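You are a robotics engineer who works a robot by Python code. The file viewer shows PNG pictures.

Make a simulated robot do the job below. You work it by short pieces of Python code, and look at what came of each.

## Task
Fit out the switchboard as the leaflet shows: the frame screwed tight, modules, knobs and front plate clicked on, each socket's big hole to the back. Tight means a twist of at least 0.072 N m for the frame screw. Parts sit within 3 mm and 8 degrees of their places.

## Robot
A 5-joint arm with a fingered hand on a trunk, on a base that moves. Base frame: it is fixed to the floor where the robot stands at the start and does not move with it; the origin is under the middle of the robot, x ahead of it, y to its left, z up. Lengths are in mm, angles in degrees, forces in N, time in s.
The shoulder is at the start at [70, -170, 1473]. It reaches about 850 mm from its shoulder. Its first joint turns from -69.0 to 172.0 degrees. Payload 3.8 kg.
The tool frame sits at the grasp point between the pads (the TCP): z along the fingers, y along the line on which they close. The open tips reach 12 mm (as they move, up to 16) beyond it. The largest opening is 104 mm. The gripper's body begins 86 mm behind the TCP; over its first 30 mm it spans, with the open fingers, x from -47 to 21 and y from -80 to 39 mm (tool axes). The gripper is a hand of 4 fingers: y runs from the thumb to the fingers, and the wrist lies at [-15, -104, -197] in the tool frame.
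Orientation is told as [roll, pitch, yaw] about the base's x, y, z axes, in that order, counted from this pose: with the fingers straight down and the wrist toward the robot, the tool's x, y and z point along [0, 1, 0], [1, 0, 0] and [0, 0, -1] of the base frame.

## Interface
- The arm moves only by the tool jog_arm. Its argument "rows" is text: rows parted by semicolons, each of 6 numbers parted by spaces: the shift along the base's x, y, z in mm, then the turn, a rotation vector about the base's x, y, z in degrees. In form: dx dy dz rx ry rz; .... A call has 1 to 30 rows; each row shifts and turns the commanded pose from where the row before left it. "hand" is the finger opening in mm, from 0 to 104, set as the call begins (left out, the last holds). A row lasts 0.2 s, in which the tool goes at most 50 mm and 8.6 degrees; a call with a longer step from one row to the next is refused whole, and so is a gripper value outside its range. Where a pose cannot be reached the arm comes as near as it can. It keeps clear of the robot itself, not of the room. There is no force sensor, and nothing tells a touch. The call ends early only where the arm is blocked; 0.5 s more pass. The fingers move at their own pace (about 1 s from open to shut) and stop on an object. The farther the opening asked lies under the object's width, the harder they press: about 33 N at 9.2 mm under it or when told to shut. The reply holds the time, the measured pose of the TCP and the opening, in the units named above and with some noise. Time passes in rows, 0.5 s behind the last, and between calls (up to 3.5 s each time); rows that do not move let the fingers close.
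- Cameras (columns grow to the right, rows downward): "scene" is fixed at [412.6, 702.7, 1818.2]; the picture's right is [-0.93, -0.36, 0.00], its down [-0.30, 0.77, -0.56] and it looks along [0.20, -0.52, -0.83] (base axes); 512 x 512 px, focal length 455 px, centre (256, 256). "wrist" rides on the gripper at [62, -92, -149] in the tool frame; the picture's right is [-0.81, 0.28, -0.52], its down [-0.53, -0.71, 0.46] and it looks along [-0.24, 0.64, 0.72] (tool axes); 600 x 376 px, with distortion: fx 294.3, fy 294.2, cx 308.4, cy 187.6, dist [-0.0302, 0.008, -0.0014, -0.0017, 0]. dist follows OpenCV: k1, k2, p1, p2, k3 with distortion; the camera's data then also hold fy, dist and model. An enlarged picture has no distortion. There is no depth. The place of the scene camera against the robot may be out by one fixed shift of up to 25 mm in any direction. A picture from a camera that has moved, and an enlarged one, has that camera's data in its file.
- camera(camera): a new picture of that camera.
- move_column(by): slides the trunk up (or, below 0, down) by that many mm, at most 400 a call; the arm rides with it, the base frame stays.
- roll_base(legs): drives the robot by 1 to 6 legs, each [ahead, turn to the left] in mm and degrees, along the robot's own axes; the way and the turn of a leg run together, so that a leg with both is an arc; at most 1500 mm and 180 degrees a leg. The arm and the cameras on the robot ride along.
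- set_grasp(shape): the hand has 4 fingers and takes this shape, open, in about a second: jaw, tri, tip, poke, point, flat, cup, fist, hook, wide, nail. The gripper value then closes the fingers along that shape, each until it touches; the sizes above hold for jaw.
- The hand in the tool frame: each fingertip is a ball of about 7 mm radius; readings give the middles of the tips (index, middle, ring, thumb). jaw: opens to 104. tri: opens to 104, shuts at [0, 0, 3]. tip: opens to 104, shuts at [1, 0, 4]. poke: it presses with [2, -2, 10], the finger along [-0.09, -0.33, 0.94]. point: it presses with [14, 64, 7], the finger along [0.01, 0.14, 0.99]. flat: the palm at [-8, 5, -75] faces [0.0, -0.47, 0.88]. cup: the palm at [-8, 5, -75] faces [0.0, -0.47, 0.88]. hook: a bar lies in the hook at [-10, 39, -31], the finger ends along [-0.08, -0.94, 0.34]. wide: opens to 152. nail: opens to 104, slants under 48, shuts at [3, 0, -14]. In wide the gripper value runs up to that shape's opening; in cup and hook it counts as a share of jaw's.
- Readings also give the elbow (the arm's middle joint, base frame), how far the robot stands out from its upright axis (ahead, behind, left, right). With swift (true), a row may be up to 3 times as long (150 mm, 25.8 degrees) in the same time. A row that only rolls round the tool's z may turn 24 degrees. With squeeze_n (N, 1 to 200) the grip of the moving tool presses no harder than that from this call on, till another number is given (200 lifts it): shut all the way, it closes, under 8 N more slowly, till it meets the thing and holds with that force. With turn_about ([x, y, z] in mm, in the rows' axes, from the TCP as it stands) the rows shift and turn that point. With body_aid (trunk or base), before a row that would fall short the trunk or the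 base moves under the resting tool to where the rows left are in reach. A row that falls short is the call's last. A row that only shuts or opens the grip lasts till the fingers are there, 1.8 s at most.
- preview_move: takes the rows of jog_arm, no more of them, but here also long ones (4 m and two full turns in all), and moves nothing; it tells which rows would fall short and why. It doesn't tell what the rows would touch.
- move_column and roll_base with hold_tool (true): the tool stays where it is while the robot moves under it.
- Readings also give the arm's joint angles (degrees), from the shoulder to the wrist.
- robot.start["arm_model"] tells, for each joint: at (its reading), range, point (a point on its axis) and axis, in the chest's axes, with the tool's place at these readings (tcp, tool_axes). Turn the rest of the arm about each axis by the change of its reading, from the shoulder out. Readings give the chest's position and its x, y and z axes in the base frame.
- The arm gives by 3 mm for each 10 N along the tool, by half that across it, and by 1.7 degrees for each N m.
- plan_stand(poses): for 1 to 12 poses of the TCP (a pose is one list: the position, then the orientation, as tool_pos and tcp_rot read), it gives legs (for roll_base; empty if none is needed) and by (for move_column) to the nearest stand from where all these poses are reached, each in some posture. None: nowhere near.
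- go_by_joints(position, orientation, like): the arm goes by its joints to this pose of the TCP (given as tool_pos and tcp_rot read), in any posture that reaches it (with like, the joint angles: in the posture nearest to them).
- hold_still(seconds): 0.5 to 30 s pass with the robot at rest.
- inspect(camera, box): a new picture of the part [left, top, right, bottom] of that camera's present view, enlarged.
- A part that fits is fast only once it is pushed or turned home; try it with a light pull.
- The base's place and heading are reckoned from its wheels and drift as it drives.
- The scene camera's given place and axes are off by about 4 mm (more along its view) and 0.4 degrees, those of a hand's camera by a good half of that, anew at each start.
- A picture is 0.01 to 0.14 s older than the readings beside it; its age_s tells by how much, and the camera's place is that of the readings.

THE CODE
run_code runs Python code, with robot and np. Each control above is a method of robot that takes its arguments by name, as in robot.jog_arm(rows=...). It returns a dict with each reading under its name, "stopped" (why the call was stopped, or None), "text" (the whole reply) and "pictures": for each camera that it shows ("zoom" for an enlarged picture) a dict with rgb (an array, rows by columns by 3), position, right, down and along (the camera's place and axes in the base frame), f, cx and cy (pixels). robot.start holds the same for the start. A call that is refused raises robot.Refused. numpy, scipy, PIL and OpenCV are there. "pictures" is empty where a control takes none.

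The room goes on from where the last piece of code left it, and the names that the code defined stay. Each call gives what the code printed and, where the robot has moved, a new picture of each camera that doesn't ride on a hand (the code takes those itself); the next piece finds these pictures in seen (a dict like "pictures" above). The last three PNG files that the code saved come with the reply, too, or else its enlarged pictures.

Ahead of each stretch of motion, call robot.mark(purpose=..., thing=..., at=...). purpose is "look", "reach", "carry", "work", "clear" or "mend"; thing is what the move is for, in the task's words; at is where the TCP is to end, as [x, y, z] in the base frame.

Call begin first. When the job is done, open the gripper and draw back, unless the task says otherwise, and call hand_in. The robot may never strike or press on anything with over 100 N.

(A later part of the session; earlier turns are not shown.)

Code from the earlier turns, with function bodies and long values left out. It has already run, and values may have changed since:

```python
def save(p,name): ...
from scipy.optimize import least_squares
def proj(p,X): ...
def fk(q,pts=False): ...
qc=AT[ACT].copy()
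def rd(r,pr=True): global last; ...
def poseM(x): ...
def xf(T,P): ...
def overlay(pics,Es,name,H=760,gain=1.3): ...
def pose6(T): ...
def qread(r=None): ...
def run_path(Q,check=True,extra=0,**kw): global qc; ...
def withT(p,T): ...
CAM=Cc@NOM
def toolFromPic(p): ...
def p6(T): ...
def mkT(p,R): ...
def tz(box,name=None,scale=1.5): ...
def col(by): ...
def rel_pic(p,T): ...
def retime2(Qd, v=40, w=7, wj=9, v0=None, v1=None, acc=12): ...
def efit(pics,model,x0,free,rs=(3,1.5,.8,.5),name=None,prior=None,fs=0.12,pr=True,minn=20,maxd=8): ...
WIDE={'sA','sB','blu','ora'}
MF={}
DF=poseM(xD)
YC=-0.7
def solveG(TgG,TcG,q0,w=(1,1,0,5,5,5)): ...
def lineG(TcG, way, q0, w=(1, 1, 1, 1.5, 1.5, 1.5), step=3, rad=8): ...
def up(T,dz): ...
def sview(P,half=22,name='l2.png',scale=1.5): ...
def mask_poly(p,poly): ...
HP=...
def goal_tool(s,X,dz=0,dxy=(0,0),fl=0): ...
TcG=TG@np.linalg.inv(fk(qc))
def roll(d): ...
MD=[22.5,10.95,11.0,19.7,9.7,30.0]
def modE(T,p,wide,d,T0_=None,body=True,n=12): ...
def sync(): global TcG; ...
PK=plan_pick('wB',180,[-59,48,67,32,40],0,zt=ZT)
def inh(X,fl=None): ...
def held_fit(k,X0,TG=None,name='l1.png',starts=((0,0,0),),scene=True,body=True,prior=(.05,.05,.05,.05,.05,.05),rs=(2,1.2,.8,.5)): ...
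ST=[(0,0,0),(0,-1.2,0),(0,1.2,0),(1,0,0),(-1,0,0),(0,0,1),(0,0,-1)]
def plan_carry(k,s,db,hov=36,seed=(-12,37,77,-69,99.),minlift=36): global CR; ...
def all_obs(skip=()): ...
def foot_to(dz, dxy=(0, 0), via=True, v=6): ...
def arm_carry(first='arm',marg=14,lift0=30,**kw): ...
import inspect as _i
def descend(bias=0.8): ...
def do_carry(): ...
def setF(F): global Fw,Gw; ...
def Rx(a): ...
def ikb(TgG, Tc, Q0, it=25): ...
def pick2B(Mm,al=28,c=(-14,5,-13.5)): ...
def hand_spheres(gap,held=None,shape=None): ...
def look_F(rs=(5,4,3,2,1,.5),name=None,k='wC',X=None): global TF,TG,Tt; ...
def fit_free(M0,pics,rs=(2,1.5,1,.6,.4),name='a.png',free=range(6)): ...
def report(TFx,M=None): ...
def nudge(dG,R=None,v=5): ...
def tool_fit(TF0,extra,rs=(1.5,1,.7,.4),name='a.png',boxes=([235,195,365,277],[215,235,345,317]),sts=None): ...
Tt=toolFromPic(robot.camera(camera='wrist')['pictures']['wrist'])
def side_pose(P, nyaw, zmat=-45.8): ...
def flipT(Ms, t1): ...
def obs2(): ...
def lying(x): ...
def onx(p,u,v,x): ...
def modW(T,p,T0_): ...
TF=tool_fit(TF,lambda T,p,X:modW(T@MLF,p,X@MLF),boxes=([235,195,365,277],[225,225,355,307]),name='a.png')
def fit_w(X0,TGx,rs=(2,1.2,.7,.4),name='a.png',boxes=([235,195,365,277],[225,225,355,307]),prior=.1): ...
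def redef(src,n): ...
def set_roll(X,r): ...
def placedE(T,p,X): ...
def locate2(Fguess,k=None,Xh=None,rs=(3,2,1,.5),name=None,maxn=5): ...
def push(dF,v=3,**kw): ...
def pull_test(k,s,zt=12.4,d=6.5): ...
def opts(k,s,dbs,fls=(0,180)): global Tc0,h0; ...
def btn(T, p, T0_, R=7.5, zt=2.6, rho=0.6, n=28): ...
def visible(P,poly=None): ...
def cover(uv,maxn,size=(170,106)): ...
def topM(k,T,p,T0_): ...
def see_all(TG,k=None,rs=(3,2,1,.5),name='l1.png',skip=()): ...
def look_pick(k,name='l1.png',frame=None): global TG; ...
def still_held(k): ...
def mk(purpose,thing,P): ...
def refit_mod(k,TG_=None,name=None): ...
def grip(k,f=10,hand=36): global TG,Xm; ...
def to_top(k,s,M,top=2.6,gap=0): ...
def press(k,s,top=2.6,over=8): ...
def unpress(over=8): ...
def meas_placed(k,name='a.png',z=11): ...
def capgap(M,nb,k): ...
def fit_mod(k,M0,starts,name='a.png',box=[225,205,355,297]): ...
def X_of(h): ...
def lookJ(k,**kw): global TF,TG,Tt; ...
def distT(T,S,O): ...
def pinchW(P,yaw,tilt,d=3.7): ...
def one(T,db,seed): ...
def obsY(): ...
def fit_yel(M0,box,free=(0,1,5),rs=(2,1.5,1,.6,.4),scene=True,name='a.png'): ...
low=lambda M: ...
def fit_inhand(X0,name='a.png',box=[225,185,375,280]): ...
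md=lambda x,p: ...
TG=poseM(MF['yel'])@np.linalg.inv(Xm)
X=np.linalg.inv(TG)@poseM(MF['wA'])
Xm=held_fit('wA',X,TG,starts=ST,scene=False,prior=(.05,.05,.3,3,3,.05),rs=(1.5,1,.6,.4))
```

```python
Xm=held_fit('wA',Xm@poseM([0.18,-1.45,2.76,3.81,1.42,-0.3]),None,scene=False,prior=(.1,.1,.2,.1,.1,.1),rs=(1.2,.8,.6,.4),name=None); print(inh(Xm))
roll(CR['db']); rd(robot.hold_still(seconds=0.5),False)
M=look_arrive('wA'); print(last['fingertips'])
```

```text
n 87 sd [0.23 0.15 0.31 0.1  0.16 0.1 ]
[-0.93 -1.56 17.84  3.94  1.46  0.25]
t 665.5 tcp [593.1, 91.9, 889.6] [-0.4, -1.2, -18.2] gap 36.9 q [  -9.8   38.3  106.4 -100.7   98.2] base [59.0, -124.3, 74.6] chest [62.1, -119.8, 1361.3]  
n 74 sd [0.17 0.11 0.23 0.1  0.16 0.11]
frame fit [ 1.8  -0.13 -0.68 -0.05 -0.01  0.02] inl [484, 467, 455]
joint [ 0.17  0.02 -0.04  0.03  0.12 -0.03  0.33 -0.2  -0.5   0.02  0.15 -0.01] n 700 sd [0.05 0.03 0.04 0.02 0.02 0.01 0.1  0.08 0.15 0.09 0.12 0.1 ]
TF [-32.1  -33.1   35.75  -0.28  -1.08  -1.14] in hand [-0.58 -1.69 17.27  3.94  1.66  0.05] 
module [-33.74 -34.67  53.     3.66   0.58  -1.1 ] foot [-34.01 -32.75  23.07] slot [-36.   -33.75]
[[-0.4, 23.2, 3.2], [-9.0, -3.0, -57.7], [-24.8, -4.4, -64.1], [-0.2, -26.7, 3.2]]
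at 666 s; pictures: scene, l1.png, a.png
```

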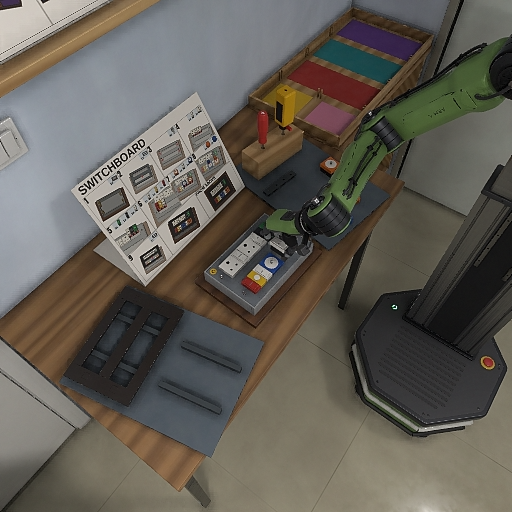

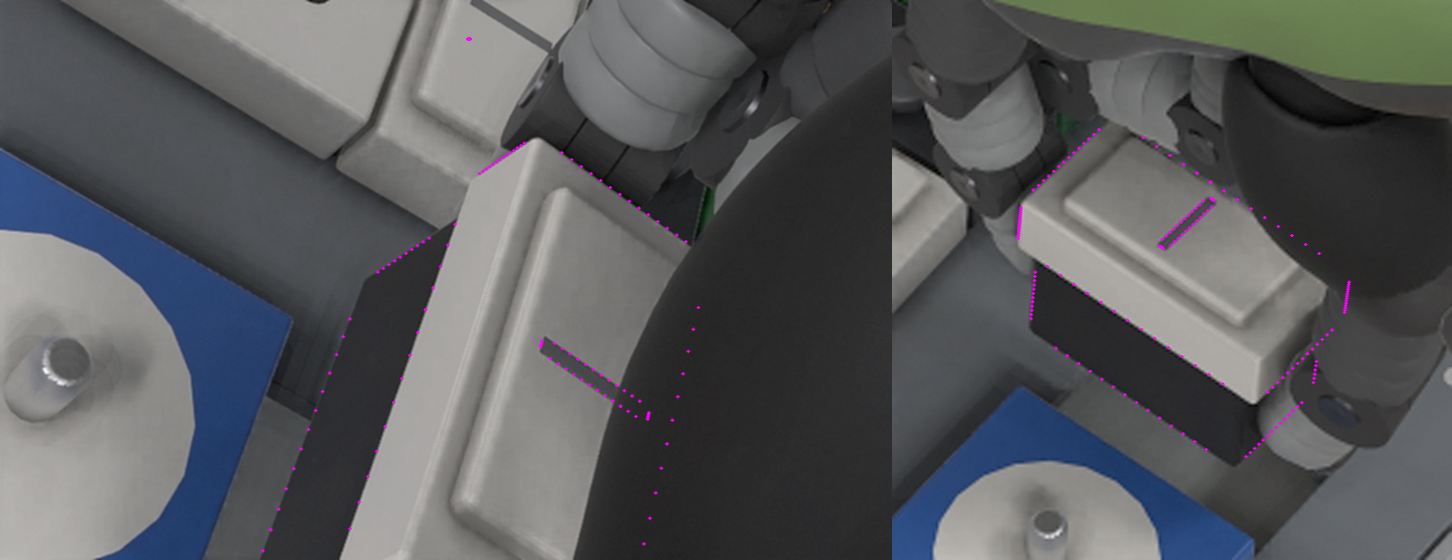

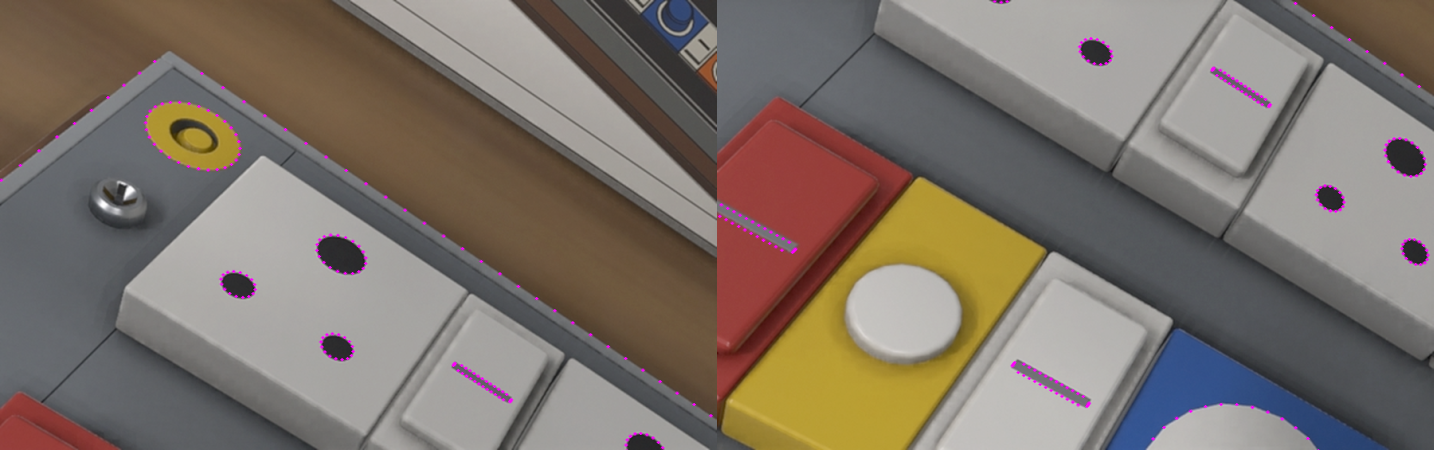

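```python
sync()
for lean in(0.3,1.0,1.5):
    Tg=goal_tool('F5',Xm,dz=16.5); Pf=xf(Tg@Xm,[0,0,-30]); Rl=DF[:3,:3]@Rx(lean)@DF[:3,:3].T; Tg=mkT(Pf-Rl@Pf,Rl)@Tg
    q,e=solveG(Tg,TcG,qc); print(lean,q.round(1),e.round(1),pose6(np.linalg.inv(DF)@Tg))
```

```text
0.3 [  -7.7   38.7  107.9 -105.9   94. ] [  0.    0.  -43.1  -0.    0.   -0. ] [-34.22 -33.31  10.2   -3.64  -1.66   0.06]
1.0 [  -8.3   38.8  108.  -105.    94.8] [  0.   0. -41.  -0.   0.  -0.] [-34.22 -33.47  10.21  -2.94  -1.66   0.04]
1.5 [  -8.7   38.8  108.1 -104.4   95.3] [  0.    0.  -39.6  -0.    0.   -0. ] [-34.22 -33.58  10.21  -2.44  -1.66   0.02]
at 666 s; pictures: none, as the robot has not moved
```

```python
foot_to(48,(0,-.4),lean=0.8,yaw=0.1,via=False); col(-25.5)
TG=up(TcG,-25.5)@fk(qread()); sync()
M=lookJ('wA',body=False,pX=(1,1,1,2,1,.1)); print(capgap(M,'blu','wA'),last['fingertips'])
```

```text
end module [-35.68 -34.63  58.99   0.91   0.62   0.11]
t 666.9 tcp [591.2, 90.9, 897.6] [-3.2, -1.1, -16.8] gap 36.9 q [  -8.5   38.1  106.7 -103.4   94.5] base [59.0, -124.4, 74.6] chest [62.0, -121.4, 1361.1]  
   cmd [592.33  90.99 896.94  -3.01  -1.21 -16.93] dq [-0.07 -0.08  0.13 -0.06 -0.16]
t 667.9 tcp [591.2, 91.7, 871.4] [-3.2, -1.2, -16.8] gap 36.9 q [  -8.4   38.1  106.6 -103.3   94.4] base [59.0, -124.4, 74.6] chest [60.6, -122.5, 1336.3]  
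frame fit [-0.13  0.44 -0.78 -0.12 -0.02  0.04] inl [456, 453, 448]
joint [-0.04  0.03 -0.05 -0.03 -0.07 -0.01  0.19 -0.15 -0.33 -0.01  0.3  -0.17] n 583 sd [0.05 0.03 0.04 0.02 0.02 0.01 0.12 0.1  0.18 0.28 0.18 0.14]
TF [-34.71 -34.05  16.75  -3.03  -0.99   0.34] in hand [-0.4  -1.82 16.92  3.93  1.97 -0.1 ] 
module [-36.1  -34.98  33.73   0.91   0.97   0.13] foot [-36.61 -34.51   3.73] slot [-36.   -33.75]
[1.53 1.5 ] [[-0.4, 23.2, 3.2], [-9.0, -3.0, -57.7], [-24.8, -4.4, -64.1], [-0.2, -26.7, 3.2]]
at 668 s; pictures: scene, l1.png, a.png
```

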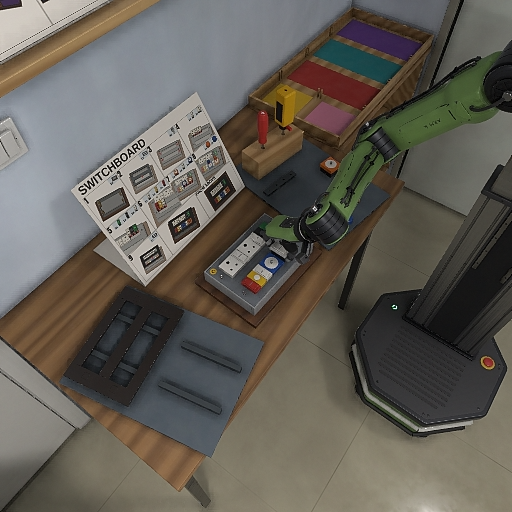

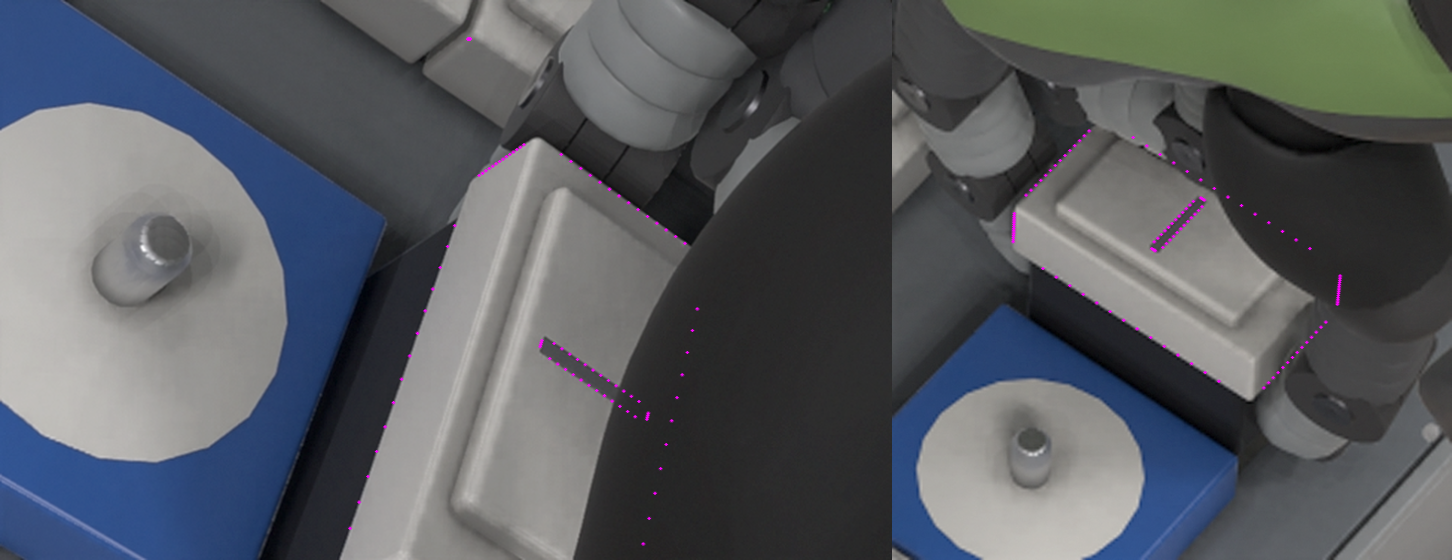

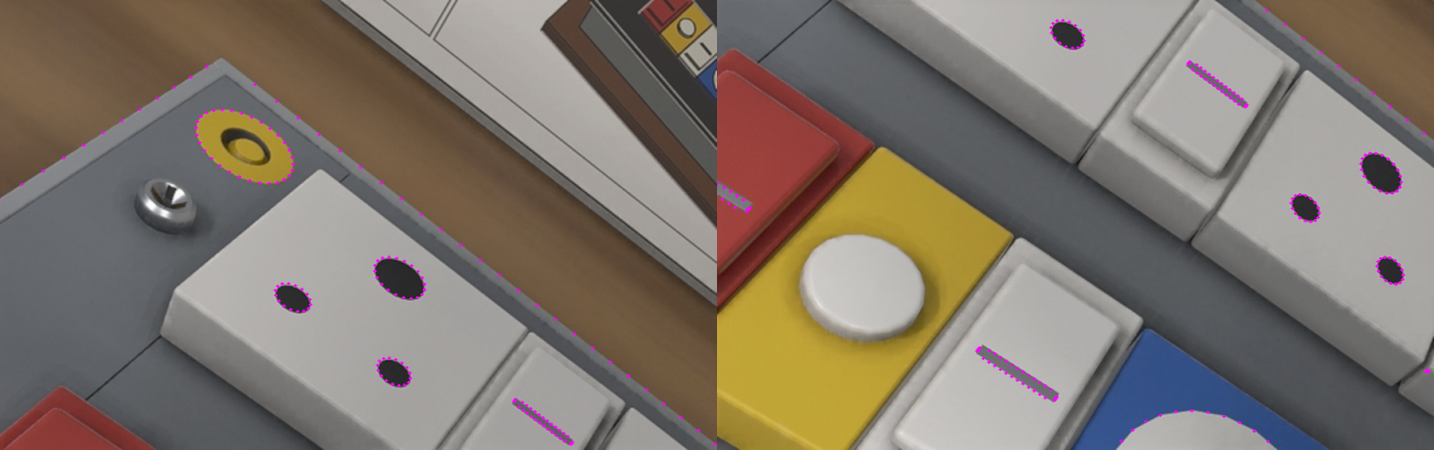

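```python
foot_to(15.6,(0,-.15),lean=0.5,yaw=0.1,v=4)
M=lookJ('wA',body=False,pX=(1,1,1,2,1,.1)); print(capgap(M,'blu','wA'),last['fingertips'])
```

```text
end module [-35.24 -34.3   26.59   0.76   1.44   0.12]
t 668.9 tcp [591.1, 91.8, 866.4] [-3.0, -0.7, -16.6] gap 34.6 q [  -8.3   37.6  105.4 -102.1   94.4] base [59.0, -124.4, 74.6] chest [60.2, -122.8, 1336.5]  
   cmd [591.03  90.59 865.36  -3.21  -0.67 -16.69] dq [-0.09 -0.02  0.23 -0.02  0.25]
frame fit [ 0.09 -0.08 -1.57 -0.04 -0.05  0.03] inl [456, 453, 453, 450, 438, 437, 435, 434, 241]
joint [ 0.26 -0.09 -0.3   0.03 -0.06  0.07 -1.28  1.2   1.41  2.08  4.17 -0.29] n 549 sd [0.06 0.03 0.05 0.02 0.03 0.02 0.13 0.12 0.21 0.34 0.47 0.26]
TF [-34.65 -33.25  11.3   -2.87  -0.5    0.3 ] in hand [-1.63 -0.72 18.45  6.02  6.15 -0.11] 
module [-37.14 -33.06  29.74   3.14   5.64  -0.11] foot [-40.08 -31.41  -0.07] slot [-36.   -33.75]
[-0.9  -0.74] [[-0.9, 22.9, 4.1], [-9.0, -3.0, -57.7], [-24.8, -4.4, -64.1], [-0.1, -24.5, 2.1]]
at 669 s; pictures: scene, l1.png, a.png
```

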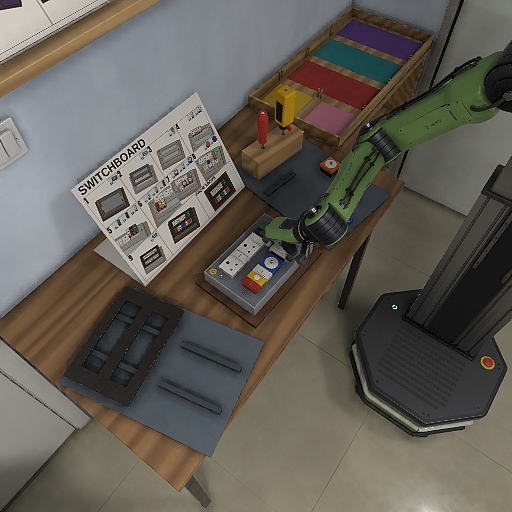

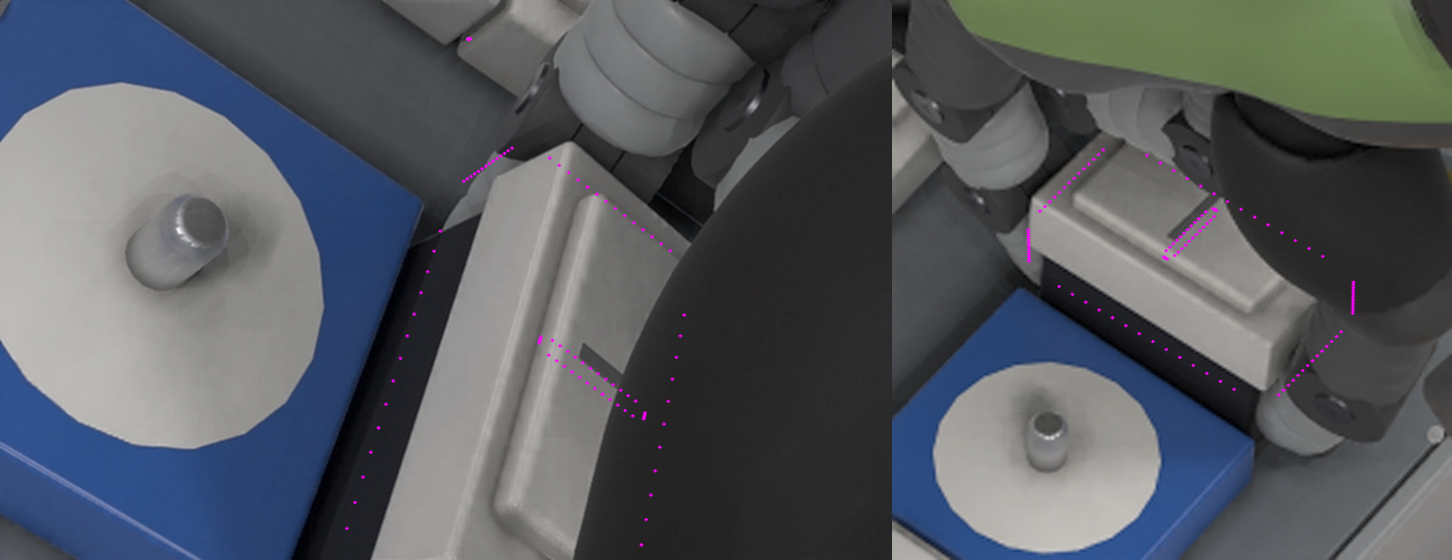

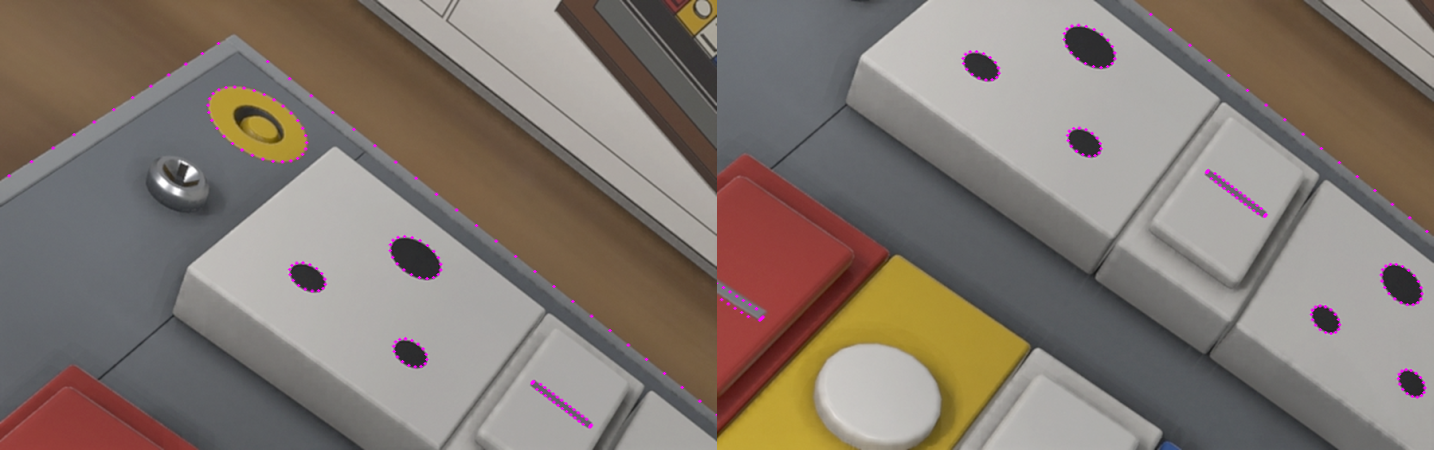

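```python
def refit_any(k,starts,box=[240,182,370,264],name='a.png',body=True):
    M0=starts[0]; pS=rel_pic(sview(xf(DF@M0,[0,0,-10]),half=17,name=None,scale=1.5),DF); zs=[withT(mask_poly(tz(b,None,1.5),HP),TF@CAM) for b in(box,[box[0]-8,box[1]+30,box[2]-8,box[3]+30])]; res=[]
    for Mi in starts:
        md=lambda x,p:np.vstack([modE(Mi@poseM(x),p,k in WIDE,MD,T0_=Mi,body=body,n=14)]+topM(k,Mi@poseM(x),p,Mi))
        try: x=efit([pS]+zs,md,np.zeros(6),range(6),rs=(2,1.2,.8,.6,.4),prior=lambda y:y*.03,pr=False)
        except RuntimeError: continue
        res.append((efit.n,Mi@poseM(x),[md(x,p) for p in(pS,zs[0])]))
    res.sort(key=lambda r:-r[0]); overlay([pS,zs[0]],res[0][2],name,H=600)
    for r in res[:3]: print(r[0],p6(r[1]),'foot',xf(r[1],[0,0,-30]).round(1))
    return res[0][1]
sts=[mkT(np.array([x,-33.75,z]),Rx(r))@mkT(np.array([0,0,30.]),np.eye(3)) for r in(5,9,13) for z in(-1.5,1) for x in(-36,-37.5)]
M=refit_any('wA',sts)
```

```text
98 [-35.31 -35.68  29.79  -1.12   1.15  -0.2 ] foot [-35.9 -36.3  -0.2]
90 [-36.3  -35.04  31.81  -0.8   -3.66   1.8 ] foot [-34.4 -35.4   1.9]
90 [-36.29 -35.05  31.8   -0.8   -3.63   1.78] foot [-34.4 -35.4   1.9]
at 669 s; pictures: a.png
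```

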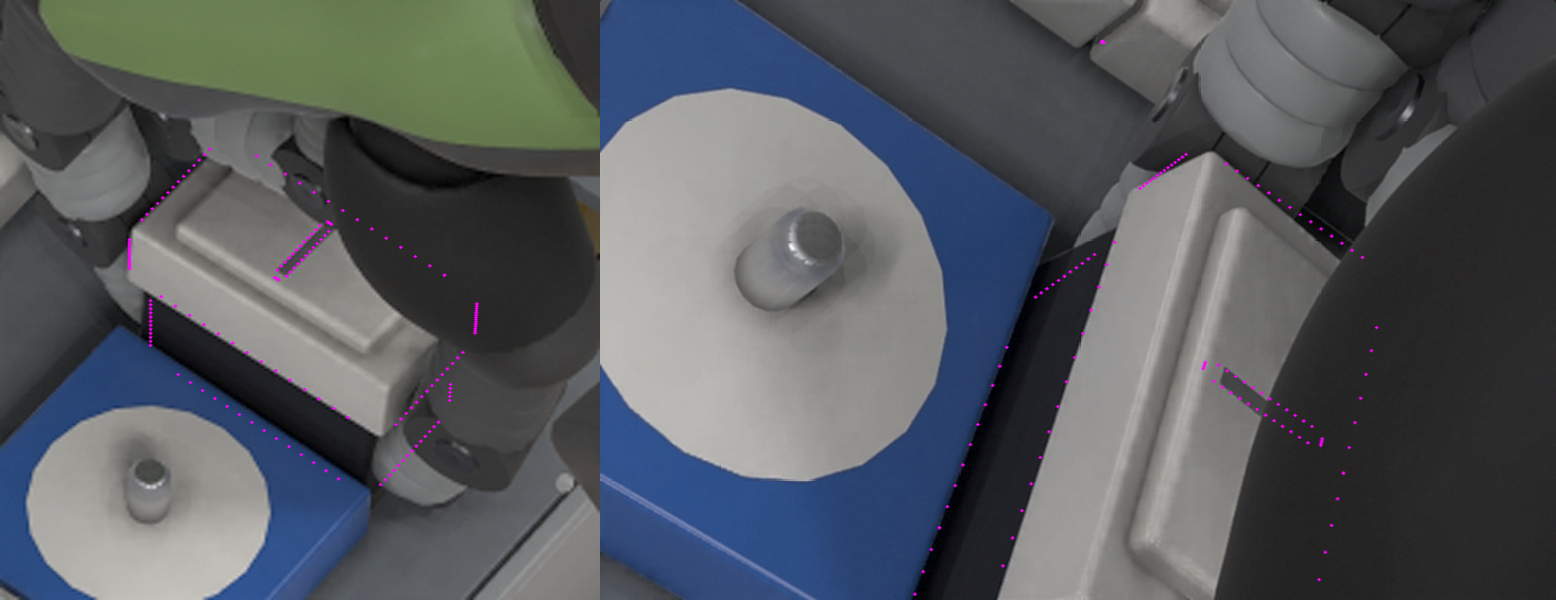

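```python
M0=sts[0]; pS=rel_pic(sview(xf(DF@M0,[0,0,-10]),half=17,name=None,scale=1.5),DF); zW=withT(mask_poly(tz([240,182,370,264],None,1.5),HP),TF@CAM)
sS=pS['rgb'].shape[0]/600; sW=zW['rgb'].shape[0]/600
ptsS=[([22.2,10.7,-.2],(133,232)),([-22.2,10.7,-.2],(388,385)),([22.3,10.8,-10.8],(128,277)),([-22.3,10.8,-10.8],(382,434))]
ptsW=[([22.2,10.7,-.2],(613,154)),([22.3,10.8,-10.8],(538,190))]
f=lambda x:np.concatenate([(proj(pS,xf(M0@poseM(x),np.array([a for a,b in ptsS])))/sS-np.array([b for a,b in ptsS])).ravel(),(proj(zW,xf(M0@poseM(x),np.array([a for a,b in ptsW])))/sW-np.array([b for a,b in ptsW])).ravel()*.7])
s=least_squares(f,np.zeros(6)); M1=M0@poseM(s.x); print(p6(M1),s.fun.round(1),'foot',xf(M1,[0,0,-30]))
M=refit_any('wA',[M1,M1@poseM([0,0,0,2,0,0]),M1@poseM([0,0,0,-2,0,0])],body=False)
```

```text
[-34.96 -37.08  28.91   4.48   1.6    0.37] [ 0.3 -5.6  0.6  1.   0.3 -2.4  0.8  0.4 -1.9 -2.5 -4.3  2.6] foot [-35.81 -34.74  -0.99]
102 [-35.35 -36.75  29.26   7.56   1.68   0.66] foot [-36.3 -32.8  -0.5]
102 [-35.36 -36.74  29.28   7.56   1.7    0.66] foot [-36.3 -32.8  -0.4]
101 [-35.35 -36.74  29.28   7.55   1.69   0.66] foot [-36.3 -32.8  -0.5]
at 669 s; pictures: a.png
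```

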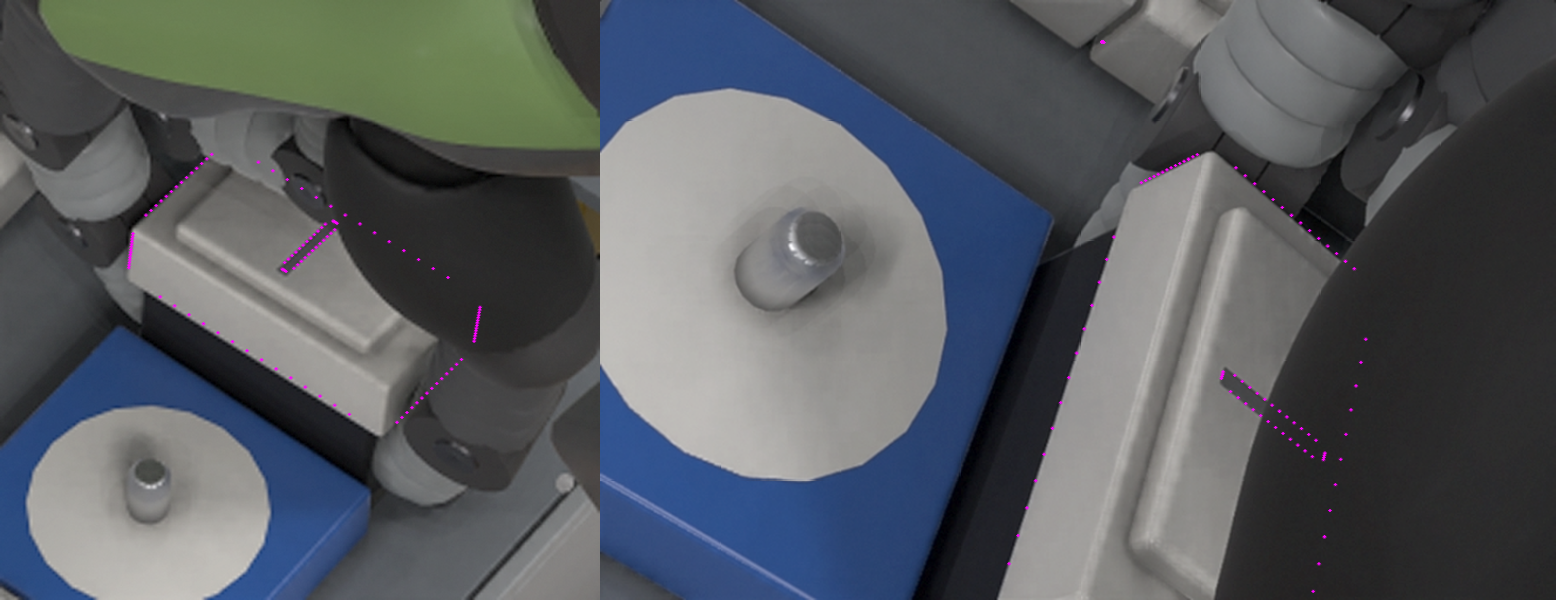

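```python
Xm=np.linalg.inv(TF)@M; print(inh(Xm)); sync()
Tg=goal_tool('F5',Xm,dz=17); q,e=solveG(Tg,TcG,qc); print(q.round(1),e.round(1),pose6(np.linalg.inv(DF)@Tg))
src='''def hideF(E,TFm,p,cam):
    # drop model points that the frame or a seated module hides; TFm: model coords -> frame coords
    L=xf(TFm,E[:,:3]); c=xf(TFm,p['position']); u=(c-L)/np.linalg.norm(c-L,axis=1)[:,None]; Pq=(L[None]+np.linspace(0,45,46)[:,None,None]*u[None]).reshape(-1,3); hid=np.zeros(len(Pq),bool)
    for j,Mj in PLACED.items(): hid|=dist_box(Pq,([Mj[0,3],Mj[1,3],5.5],[22.5,22.2 if j in WIDE else 11,5.5],0))<.9
    return hid.reshape(46,-1).any(0)|(L[:,2]<.8)
def fitF(k,starts,name='a.png',rs=(1.5,1,.6,.4),pr=.03):
    M0=starts[0]; pS=rel_pic(sview(xf(DF@M0,[0,0,-12]),half=17,name=None,scale=1.5),DF); zs=[withT(mask_poly(tz(b,None,1.5),HP),TF@CAM) for b in HB]; res=[]; ps=[pS]+zs
    for Mi in starts:
        m0=lambda x,p:np.vstack([modE(Mi@poseM(x),p,k in WIDE,MD,T0_=Mi,body=True,n=20)]+topM(k,Mi@poseM(x),p,Mi)); H={id(p):hideF(m0(np.zeros(6),p),np.eye(4),p,None) for p in ps}
        def md(x,p): E=m0(x,p); E[H[id(p)]]=np.r_[p['position']-1e3*np.array(p['along']),1,0,0]; return E
        try: x=efit(ps,md,np.zeros(6),range(6),rs=rs,prior=lambda y:y*pr,pr=False)
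        except RuntimeError: continue
        res.append((efit.n,Mi@poseM(x),[md(x,p) for p in ps[:2]],efit.sd))
    res.sort(key=lambda r:-r[0]); overlay(ps[:2],res[0][2],name,H=600,gain=1.5)
    for r in res[:2]: print(r[0],p6(r[1]),'foot',xf(r[1],[0,0,-30]).round(2),'sd',r[3])
    return res[0][1]
'''
a,b=src.split('def fitF'); redef(a,'hideF'); redef('def fitF'+b,'fitF')
M=fitF('wA',[M,M@poseM([0,0,0,1.5,0,0]),M@poseM([0,0,0,-1.5,0,0])])
```

```text
[ 0.14 -4.39 17.78 10.43  2.16  0.47]
[  -1.4   39.4  109.5 -114.    85.9] [-15.5   0.2 -61.3  -0.1   3.1  -2.6] [-34.73 -32.65   9.76 -10.42  -2.21  -0.07]
123 [-35.19 -36.88  28.95   7.92   1.8    0.67] foot [-36.17 -32.76  -0.75] sd [0.11 0.15 0.22 0.28 0.18 0.15]
122 [-35.13 -36.94  28.81   7.98   1.77   0.7 ] foot [-36.1  -32.79  -0.88] sd [0.15 0.21 0.32 0.3  0.19 0.17]
at 669 s; pictures: a.png
```

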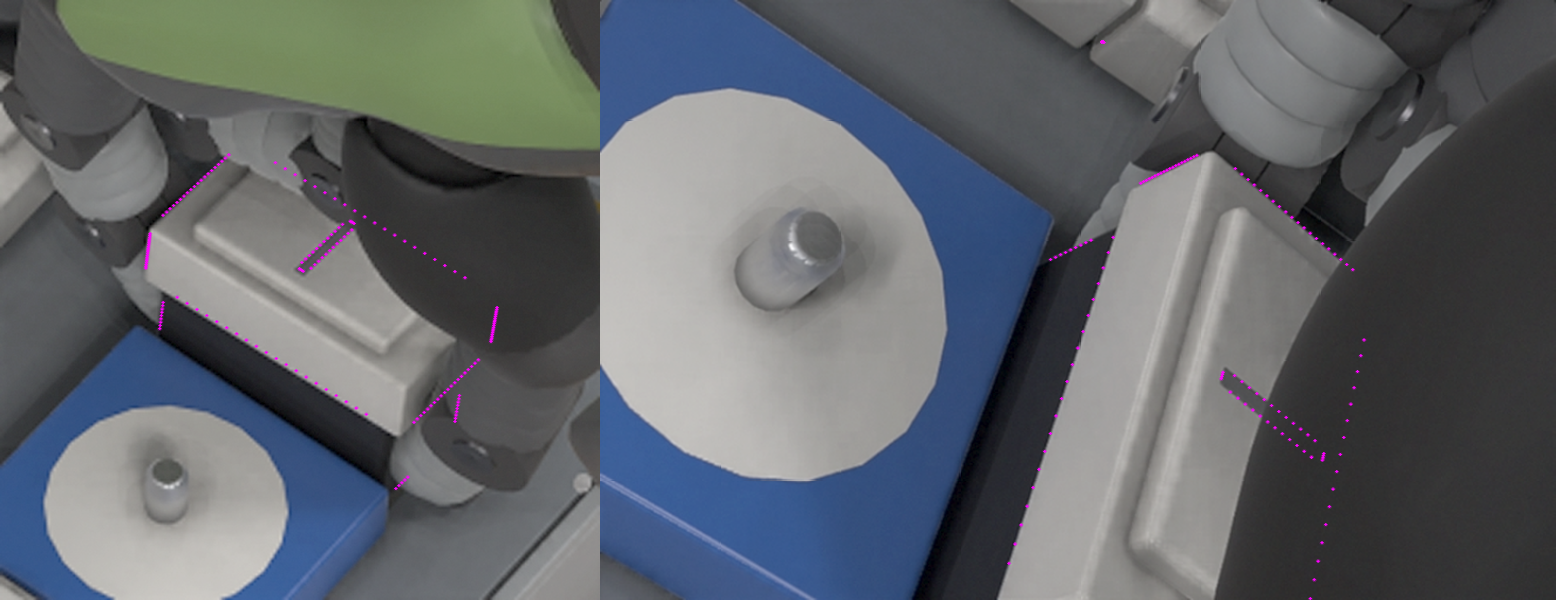

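```python
MEND=True; mk('mend','white switch',xf(DF,[-34.6,-30.5,12]))
sync(); A=TcG@fk(qc); W=[mkT(DF[:3,:3]@np.array(d),np.eye(3))@A for d in([0,.4,1.2],[0,3.2,1.2])]
run_path(retime2(lineG(TcG,W,qc,step=.4,rad=.6),v=1.5,w=3,v0=1.5,v1=1.2))
def lookT(k='wA'):
    global Tt,TF,TG
    TFp=np.linalg.inv(DF)@TcG@fk(qread()); Tt=toolFromPic(robot.camera(camera='wrist')['pictures']['wrist']); Tt,F=locate2(Tt@np.linalg.inv(TFp),k,Xm,rs=(3.5,2.5,1.5,1,.5)); TF=np.linalg.inv(F)@Tt; TG=DF@TF; setF(F); print('TF',pose6(TF),last['fingertips'])
lookT(); Pp=xf(np.linalg.inv(Xm),[0,-YC,3.3]); piv=lambda M,a:M@mkT(Pp,Rx(a))@mkT(-Pp,np.eye(3))
M=fitF('wA',[piv(TF@Xm,a) for a in(-4,0,-2,-6,-8)]+[mkT(np.array([0,-1,0.]),np.eye(3))@piv(TF@Xm,a) for a in(0,-4,-8)])
```

```text
t 670.6 tcp [593.3, 94.0, 865.6] [-2.9, -0.6, -16.9] gap 31.5 q [  -7.8   37.5  105.  -102.    94.1] base [59.0, -124.3, 74.6] chest [60.1, -122.8, 1336.4]  
   cmd [591.16  94.06 866.93  -2.96  -0.54 -16.75] dq [-0.14  0.02 -0.07  0.25  0.1 ]
frame fit [-0.09  0.01  0.18 -0.02 -0.06  0.02] inl [397, 392, 390]
TF [-34.15 -30.45  11.47  -2.77  -0.35   0.33] [[1.0, 19.9, 4.4], [-9.0, -3.0, -57.7], [-24.8, -4.4, -64.1], [-0.1, -25.4, 2.6]]
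87 [-30.09 -32.52  21.63  -4.79   5.47  -2.38] foot [-33.04 -34.9   -8.13] sd [0.15 0.17 0.31 0.69 0.46 0.24]
at 671 s; pictures: scene, a.png
```

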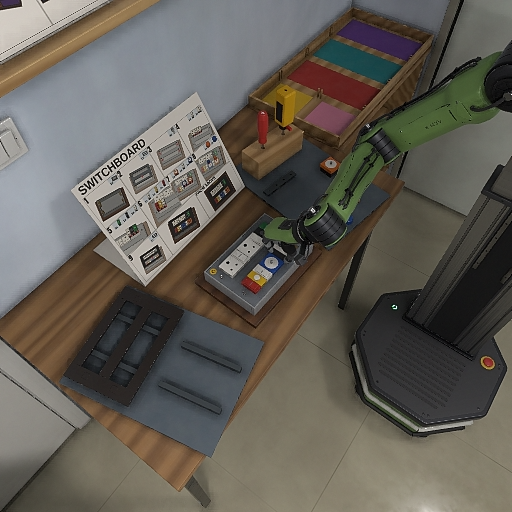

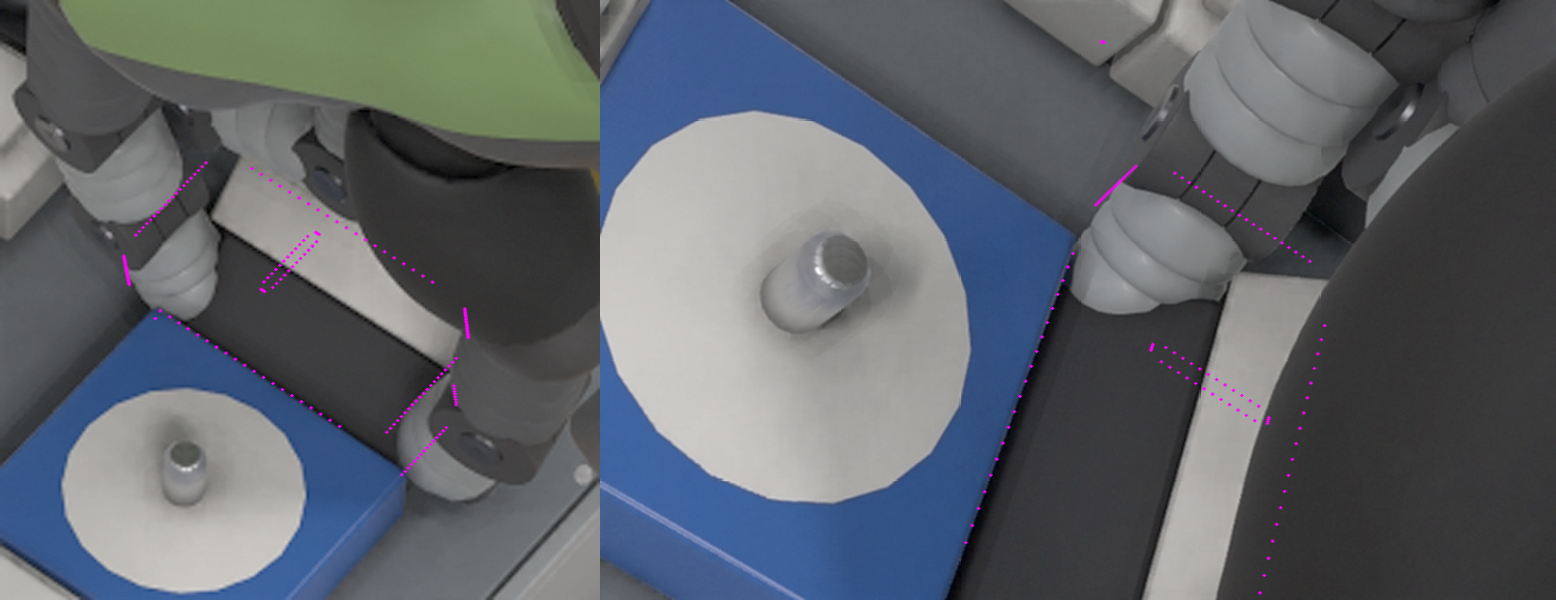

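```python
pS=rel_pic(sview(xf(DF,[-36,-45,5]),half=22,name='b.png',scale=1.6),DF); zW=withT(tz([225,185,385,286],None,2),TF@CAM); save(zW,'c.png'); print(pS['rgb'].shape,zW['rgb'].shape)
```

```text
(819, 819, 3) (754, 1200, 3)
at 671 s; pictures: b.png, c.png
```

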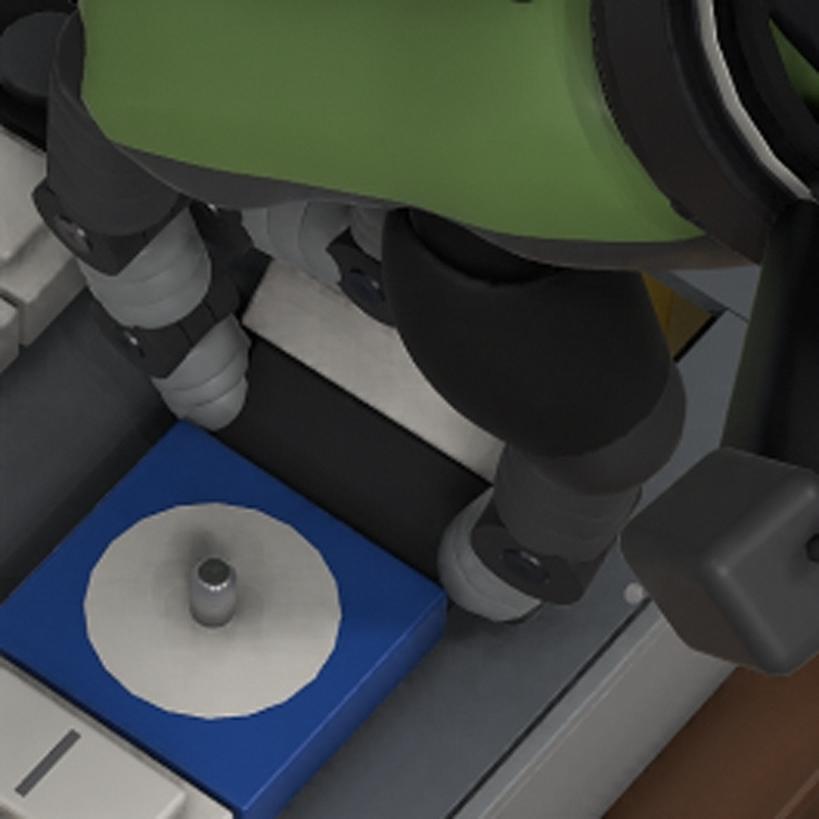

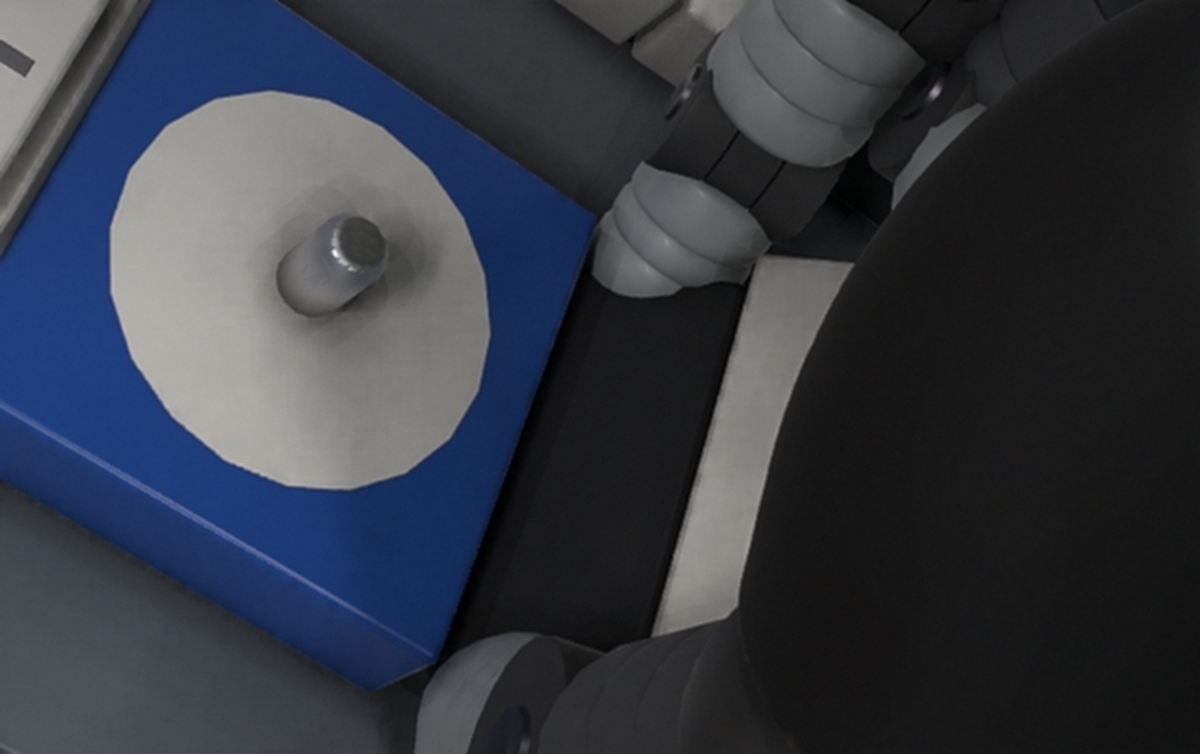

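```python
def ldist(p,A,B,uv):
    a,b=proj(p,np.array([A,B])); d=(b-a)/np.linalg.norm(b-a); return np.cross(d,np.array(uv,float)-a)
def f(x):
    M=poseM(x); c1=xf(M,[22.3,10.8,-10.8]); c2=xf(M,[22.3,10.8,-.2]); c3=xf(M,[-22.3,10.8,-10.8]); c4=xf(M,[-22.3,10.8,-.2])
    return np.r_[(proj(pS,c1[None])[0]-[244,322]),(proj(pS,c2[None])[0]-[275,262]),(proj(zW,c1[None])[0]-[760,257])*.6,ldist(pS,c1,c3,(490,483)),ldist(zW,c1,c3,(652,637))*.6,ldist(zW,c1,c2,(852,264))*.6,ldist(pS,c2,c4,(500,440))*.3]
s=least_squares(f,np.array([-36,-50,15,55,0,0.])); M1=poseM(s.x); print(s.x,s.fun.round(1),'foot',xf(M1,[0,0,-30]))
cor=lambda M:{n:xf(M,v).round(1) for n,v in dict(foot_p=[0,9.7,-30],foot_m=[0,-9.7,-30],capb_m=[0,-10.95,-11],capt_m=[0,-10.95,0],capt_p=[0,10.95,0],capb_p=[0,10.95,-11]).items()}
print(cor(M1)); print('tips in module',xf(np.linalg.inv(M1)@TF,np.array(last['fingertips'])[[0,3]]).round(1), xf(TF,np.array(last['fingertips'])[[0,3]]).round(1))
overlay([pS,zW],[modE(M1,p,False,MD) for p in(pS,zW)],'a.png',H=600,gain=1.6)
```

```text
[-37.64 -40.14  13.78  17.32  53.61 -16.66] [  39.   -39.    -6.5    6.5 -150.7  151.1   -3.4   -0.2    0.1   11.4] foot [-57.17 -24.97  -3.21]
{'foot_p': array([-52.3, -16.8,  -1.5]), 'foot_m': array([-62.1, -33.2,  -4.9]), 'capb_m': array([-50.3, -43.8,   5.6]), 'capt_m': array([-43.2, -49.4,  11.8]), 'capt_p': array([-32.1, -30.9,  15.7]), 'capb_p': array([-39.3, -25.3,   9.5])}
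tips in module [[ 16.8  19.6   6.1]
 [-10.   -4.  -21.8]] [[-14.2 -29.5   7.1]
 [-59.5 -30.8   8.7]]
at 671 s; pictures: a.png
```

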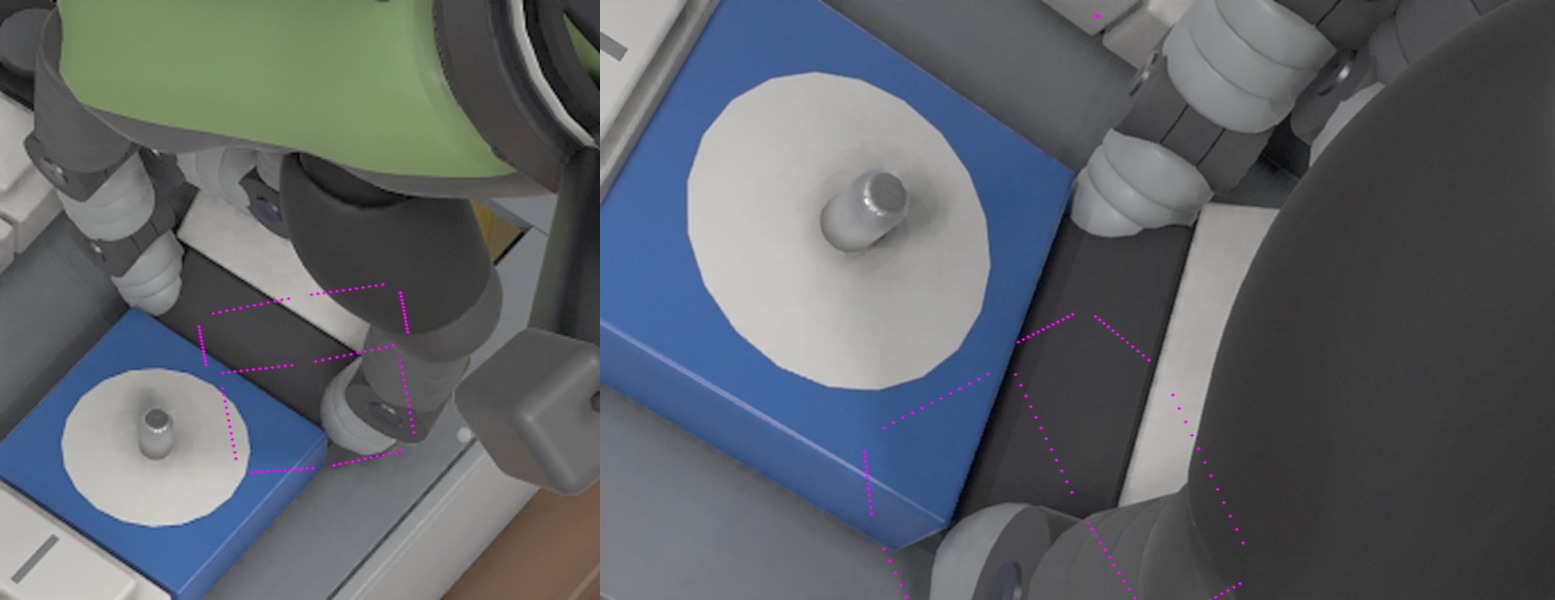

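```python
def f(x):
    M=poseM(x); C=xf(M,np.array([[22.3,10.8,-10.8],[22.3,10.8,-.2],[-22.3,10.8,-10.8],[-22.3,10.8,-.2]])); a=proj(pS,C); b=proj(zW,C)
    ld=lambda A,B,uv:float(np.cross((B-A)/np.linalg.norm(B-A),np.array(uv,float)-A))
    return np.r_[a[0]-[244,322],a[1]-[275,262],(b[0]-[760,257])*.6,ld(a[0],a[2],(490,483)),ld(b[0],b[2],(652,637))*.6,ld(b[0],b[1],(852,264))*.6,ld(a[1],a[3],(500,440))*.1]
s=least_squares(f,np.array([-36,-50,15,55,0,0.])); M1=poseM(s.x); print(s.x,s.fun.round(1),'foot',xf(M1,[0,0,-30]))
print(cor(M1)); print('tips in module',xf(np.linalg.inv(M1)@TF,np.array(last['fingertips'])[[0,3]]).round(1), xf(TF,np.array(last['fingertips'])[[0,3]]).round(1))
overlay([pS,zW],[modE(M1,p,False,MD) for p in(pS,zW)],'a.png',H=600,gain=1.6)
```

```text
[-35.69 -51.32  20.12  27.8  -10.92   6.51] [-1.  -0.1  0.9  0.2  0.2  1.2  0.4 -0.7  1.   2.7] foot [-32.29 -36.84  -5.93]
{'foot_p': array([-34.1, -28.4,  -1.5]), 'foot_m': array([-30.5, -45.3, -10.4]), 'capb_m': array([-32.4, -55.5,   5.6]), 'capt_m': array([-33.6, -60.8,  15.1]), 'capt_p': array([-37.8, -41.8,  25.1]), 'capb_p': array([-36.5, -36.5,  15.6])}
tips in module [[ 20.9   8.9 -24.2]
 [-23.1  17.1 -17.1]] [[-14.2 -29.5   7.1]
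 [-59.5 -30.8   8.7]]
at 671 s; pictures: a.png
```

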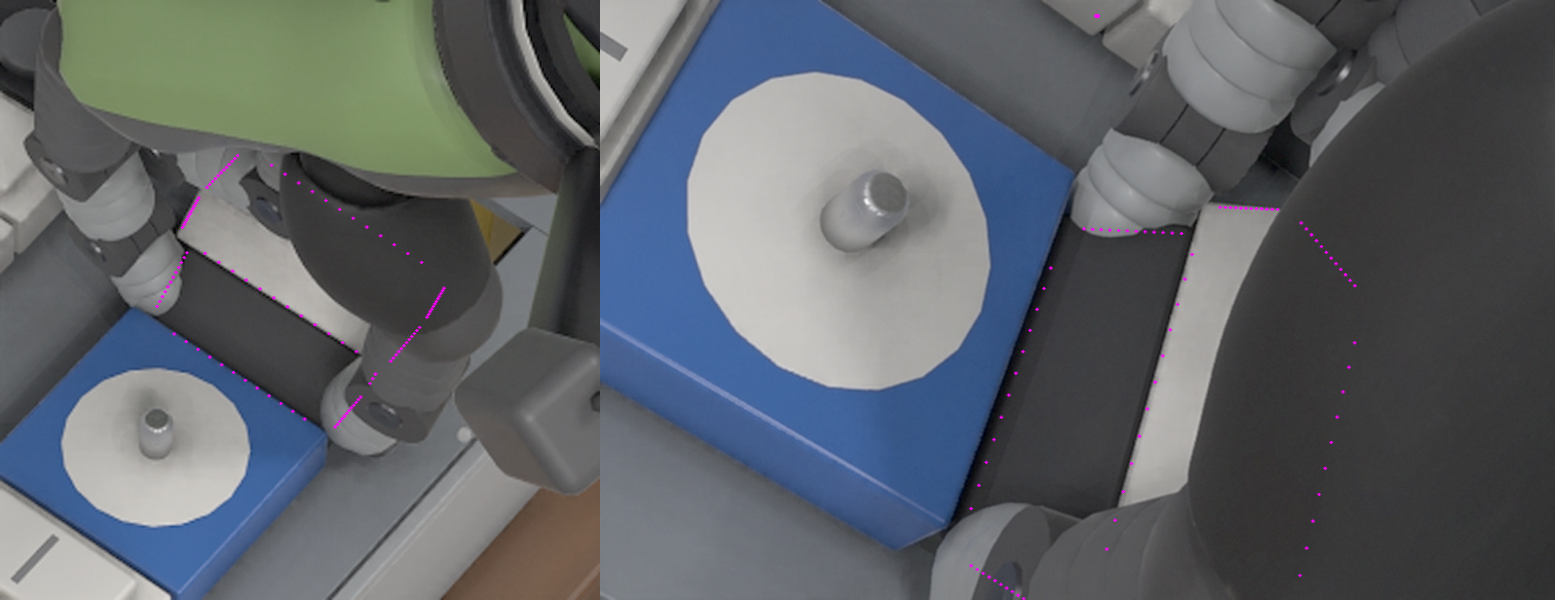

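```python
s=least_squares(lambda x:np.r_[f(x),x[4]*1.2,x[5]*1.2],np.array([-36,-50,15,45,0,0.])); M1=poseM(s.x); print(s.x,s.fun.round(1),'foot',xf(M1,[0,0,-30])); print(cor(M1))
from PIL import Image
def bright(p,box=None,g=.5,sc=1):
    a=(255*(p['rgb']/255.)**g).astype(np.uint8); im=Image.fromarray(a)
    if box: im=im.crop(box)
    return im.resize((int(im.width*sc),int(im.height*sc)),Image.LANCZOS)
zs=[withT(tz([262,203,342,253],None,2),TF@CAM) for _ in range(4)]; zA=dict(zs[0]); zA['rgb']=np.mean([z['rgb'] for z in zs],0)
im=np.clip((zA['rgb']-15)*4.5,0,255).astype(np.uint8); Image.fromarray(im).save('c.png')
overlay([pS,zW],[modE(M1,p,False,MD) for p in(pS,zW)],'a.png',H=600,gain=1.6)
```

```text
[-37.38 -49.33  22.71  33.98  -1.26   1.12] [ 0.9  2.1 -0.2 -3.9 -1.   2.1  0.8 -2.2  1.9  3.2 -1.5  1.3] foot [-37.16 -32.55  -2.16]
{'foot_p': array([-37.4, -24.5,   3.3]), 'foot_m': array([-36.9, -40.6,  -7.6]), 'capb_m': array([-37. , -52.3,   7.5]), 'capt_m': array([-37.1, -58.4,  16.6]), 'capt_p': array([-37.7, -40.3,  28.8]), 'capb_p': array([-37.6, -34.1,  19.7])}
at 671 s; pictures: c.png, a.png
```

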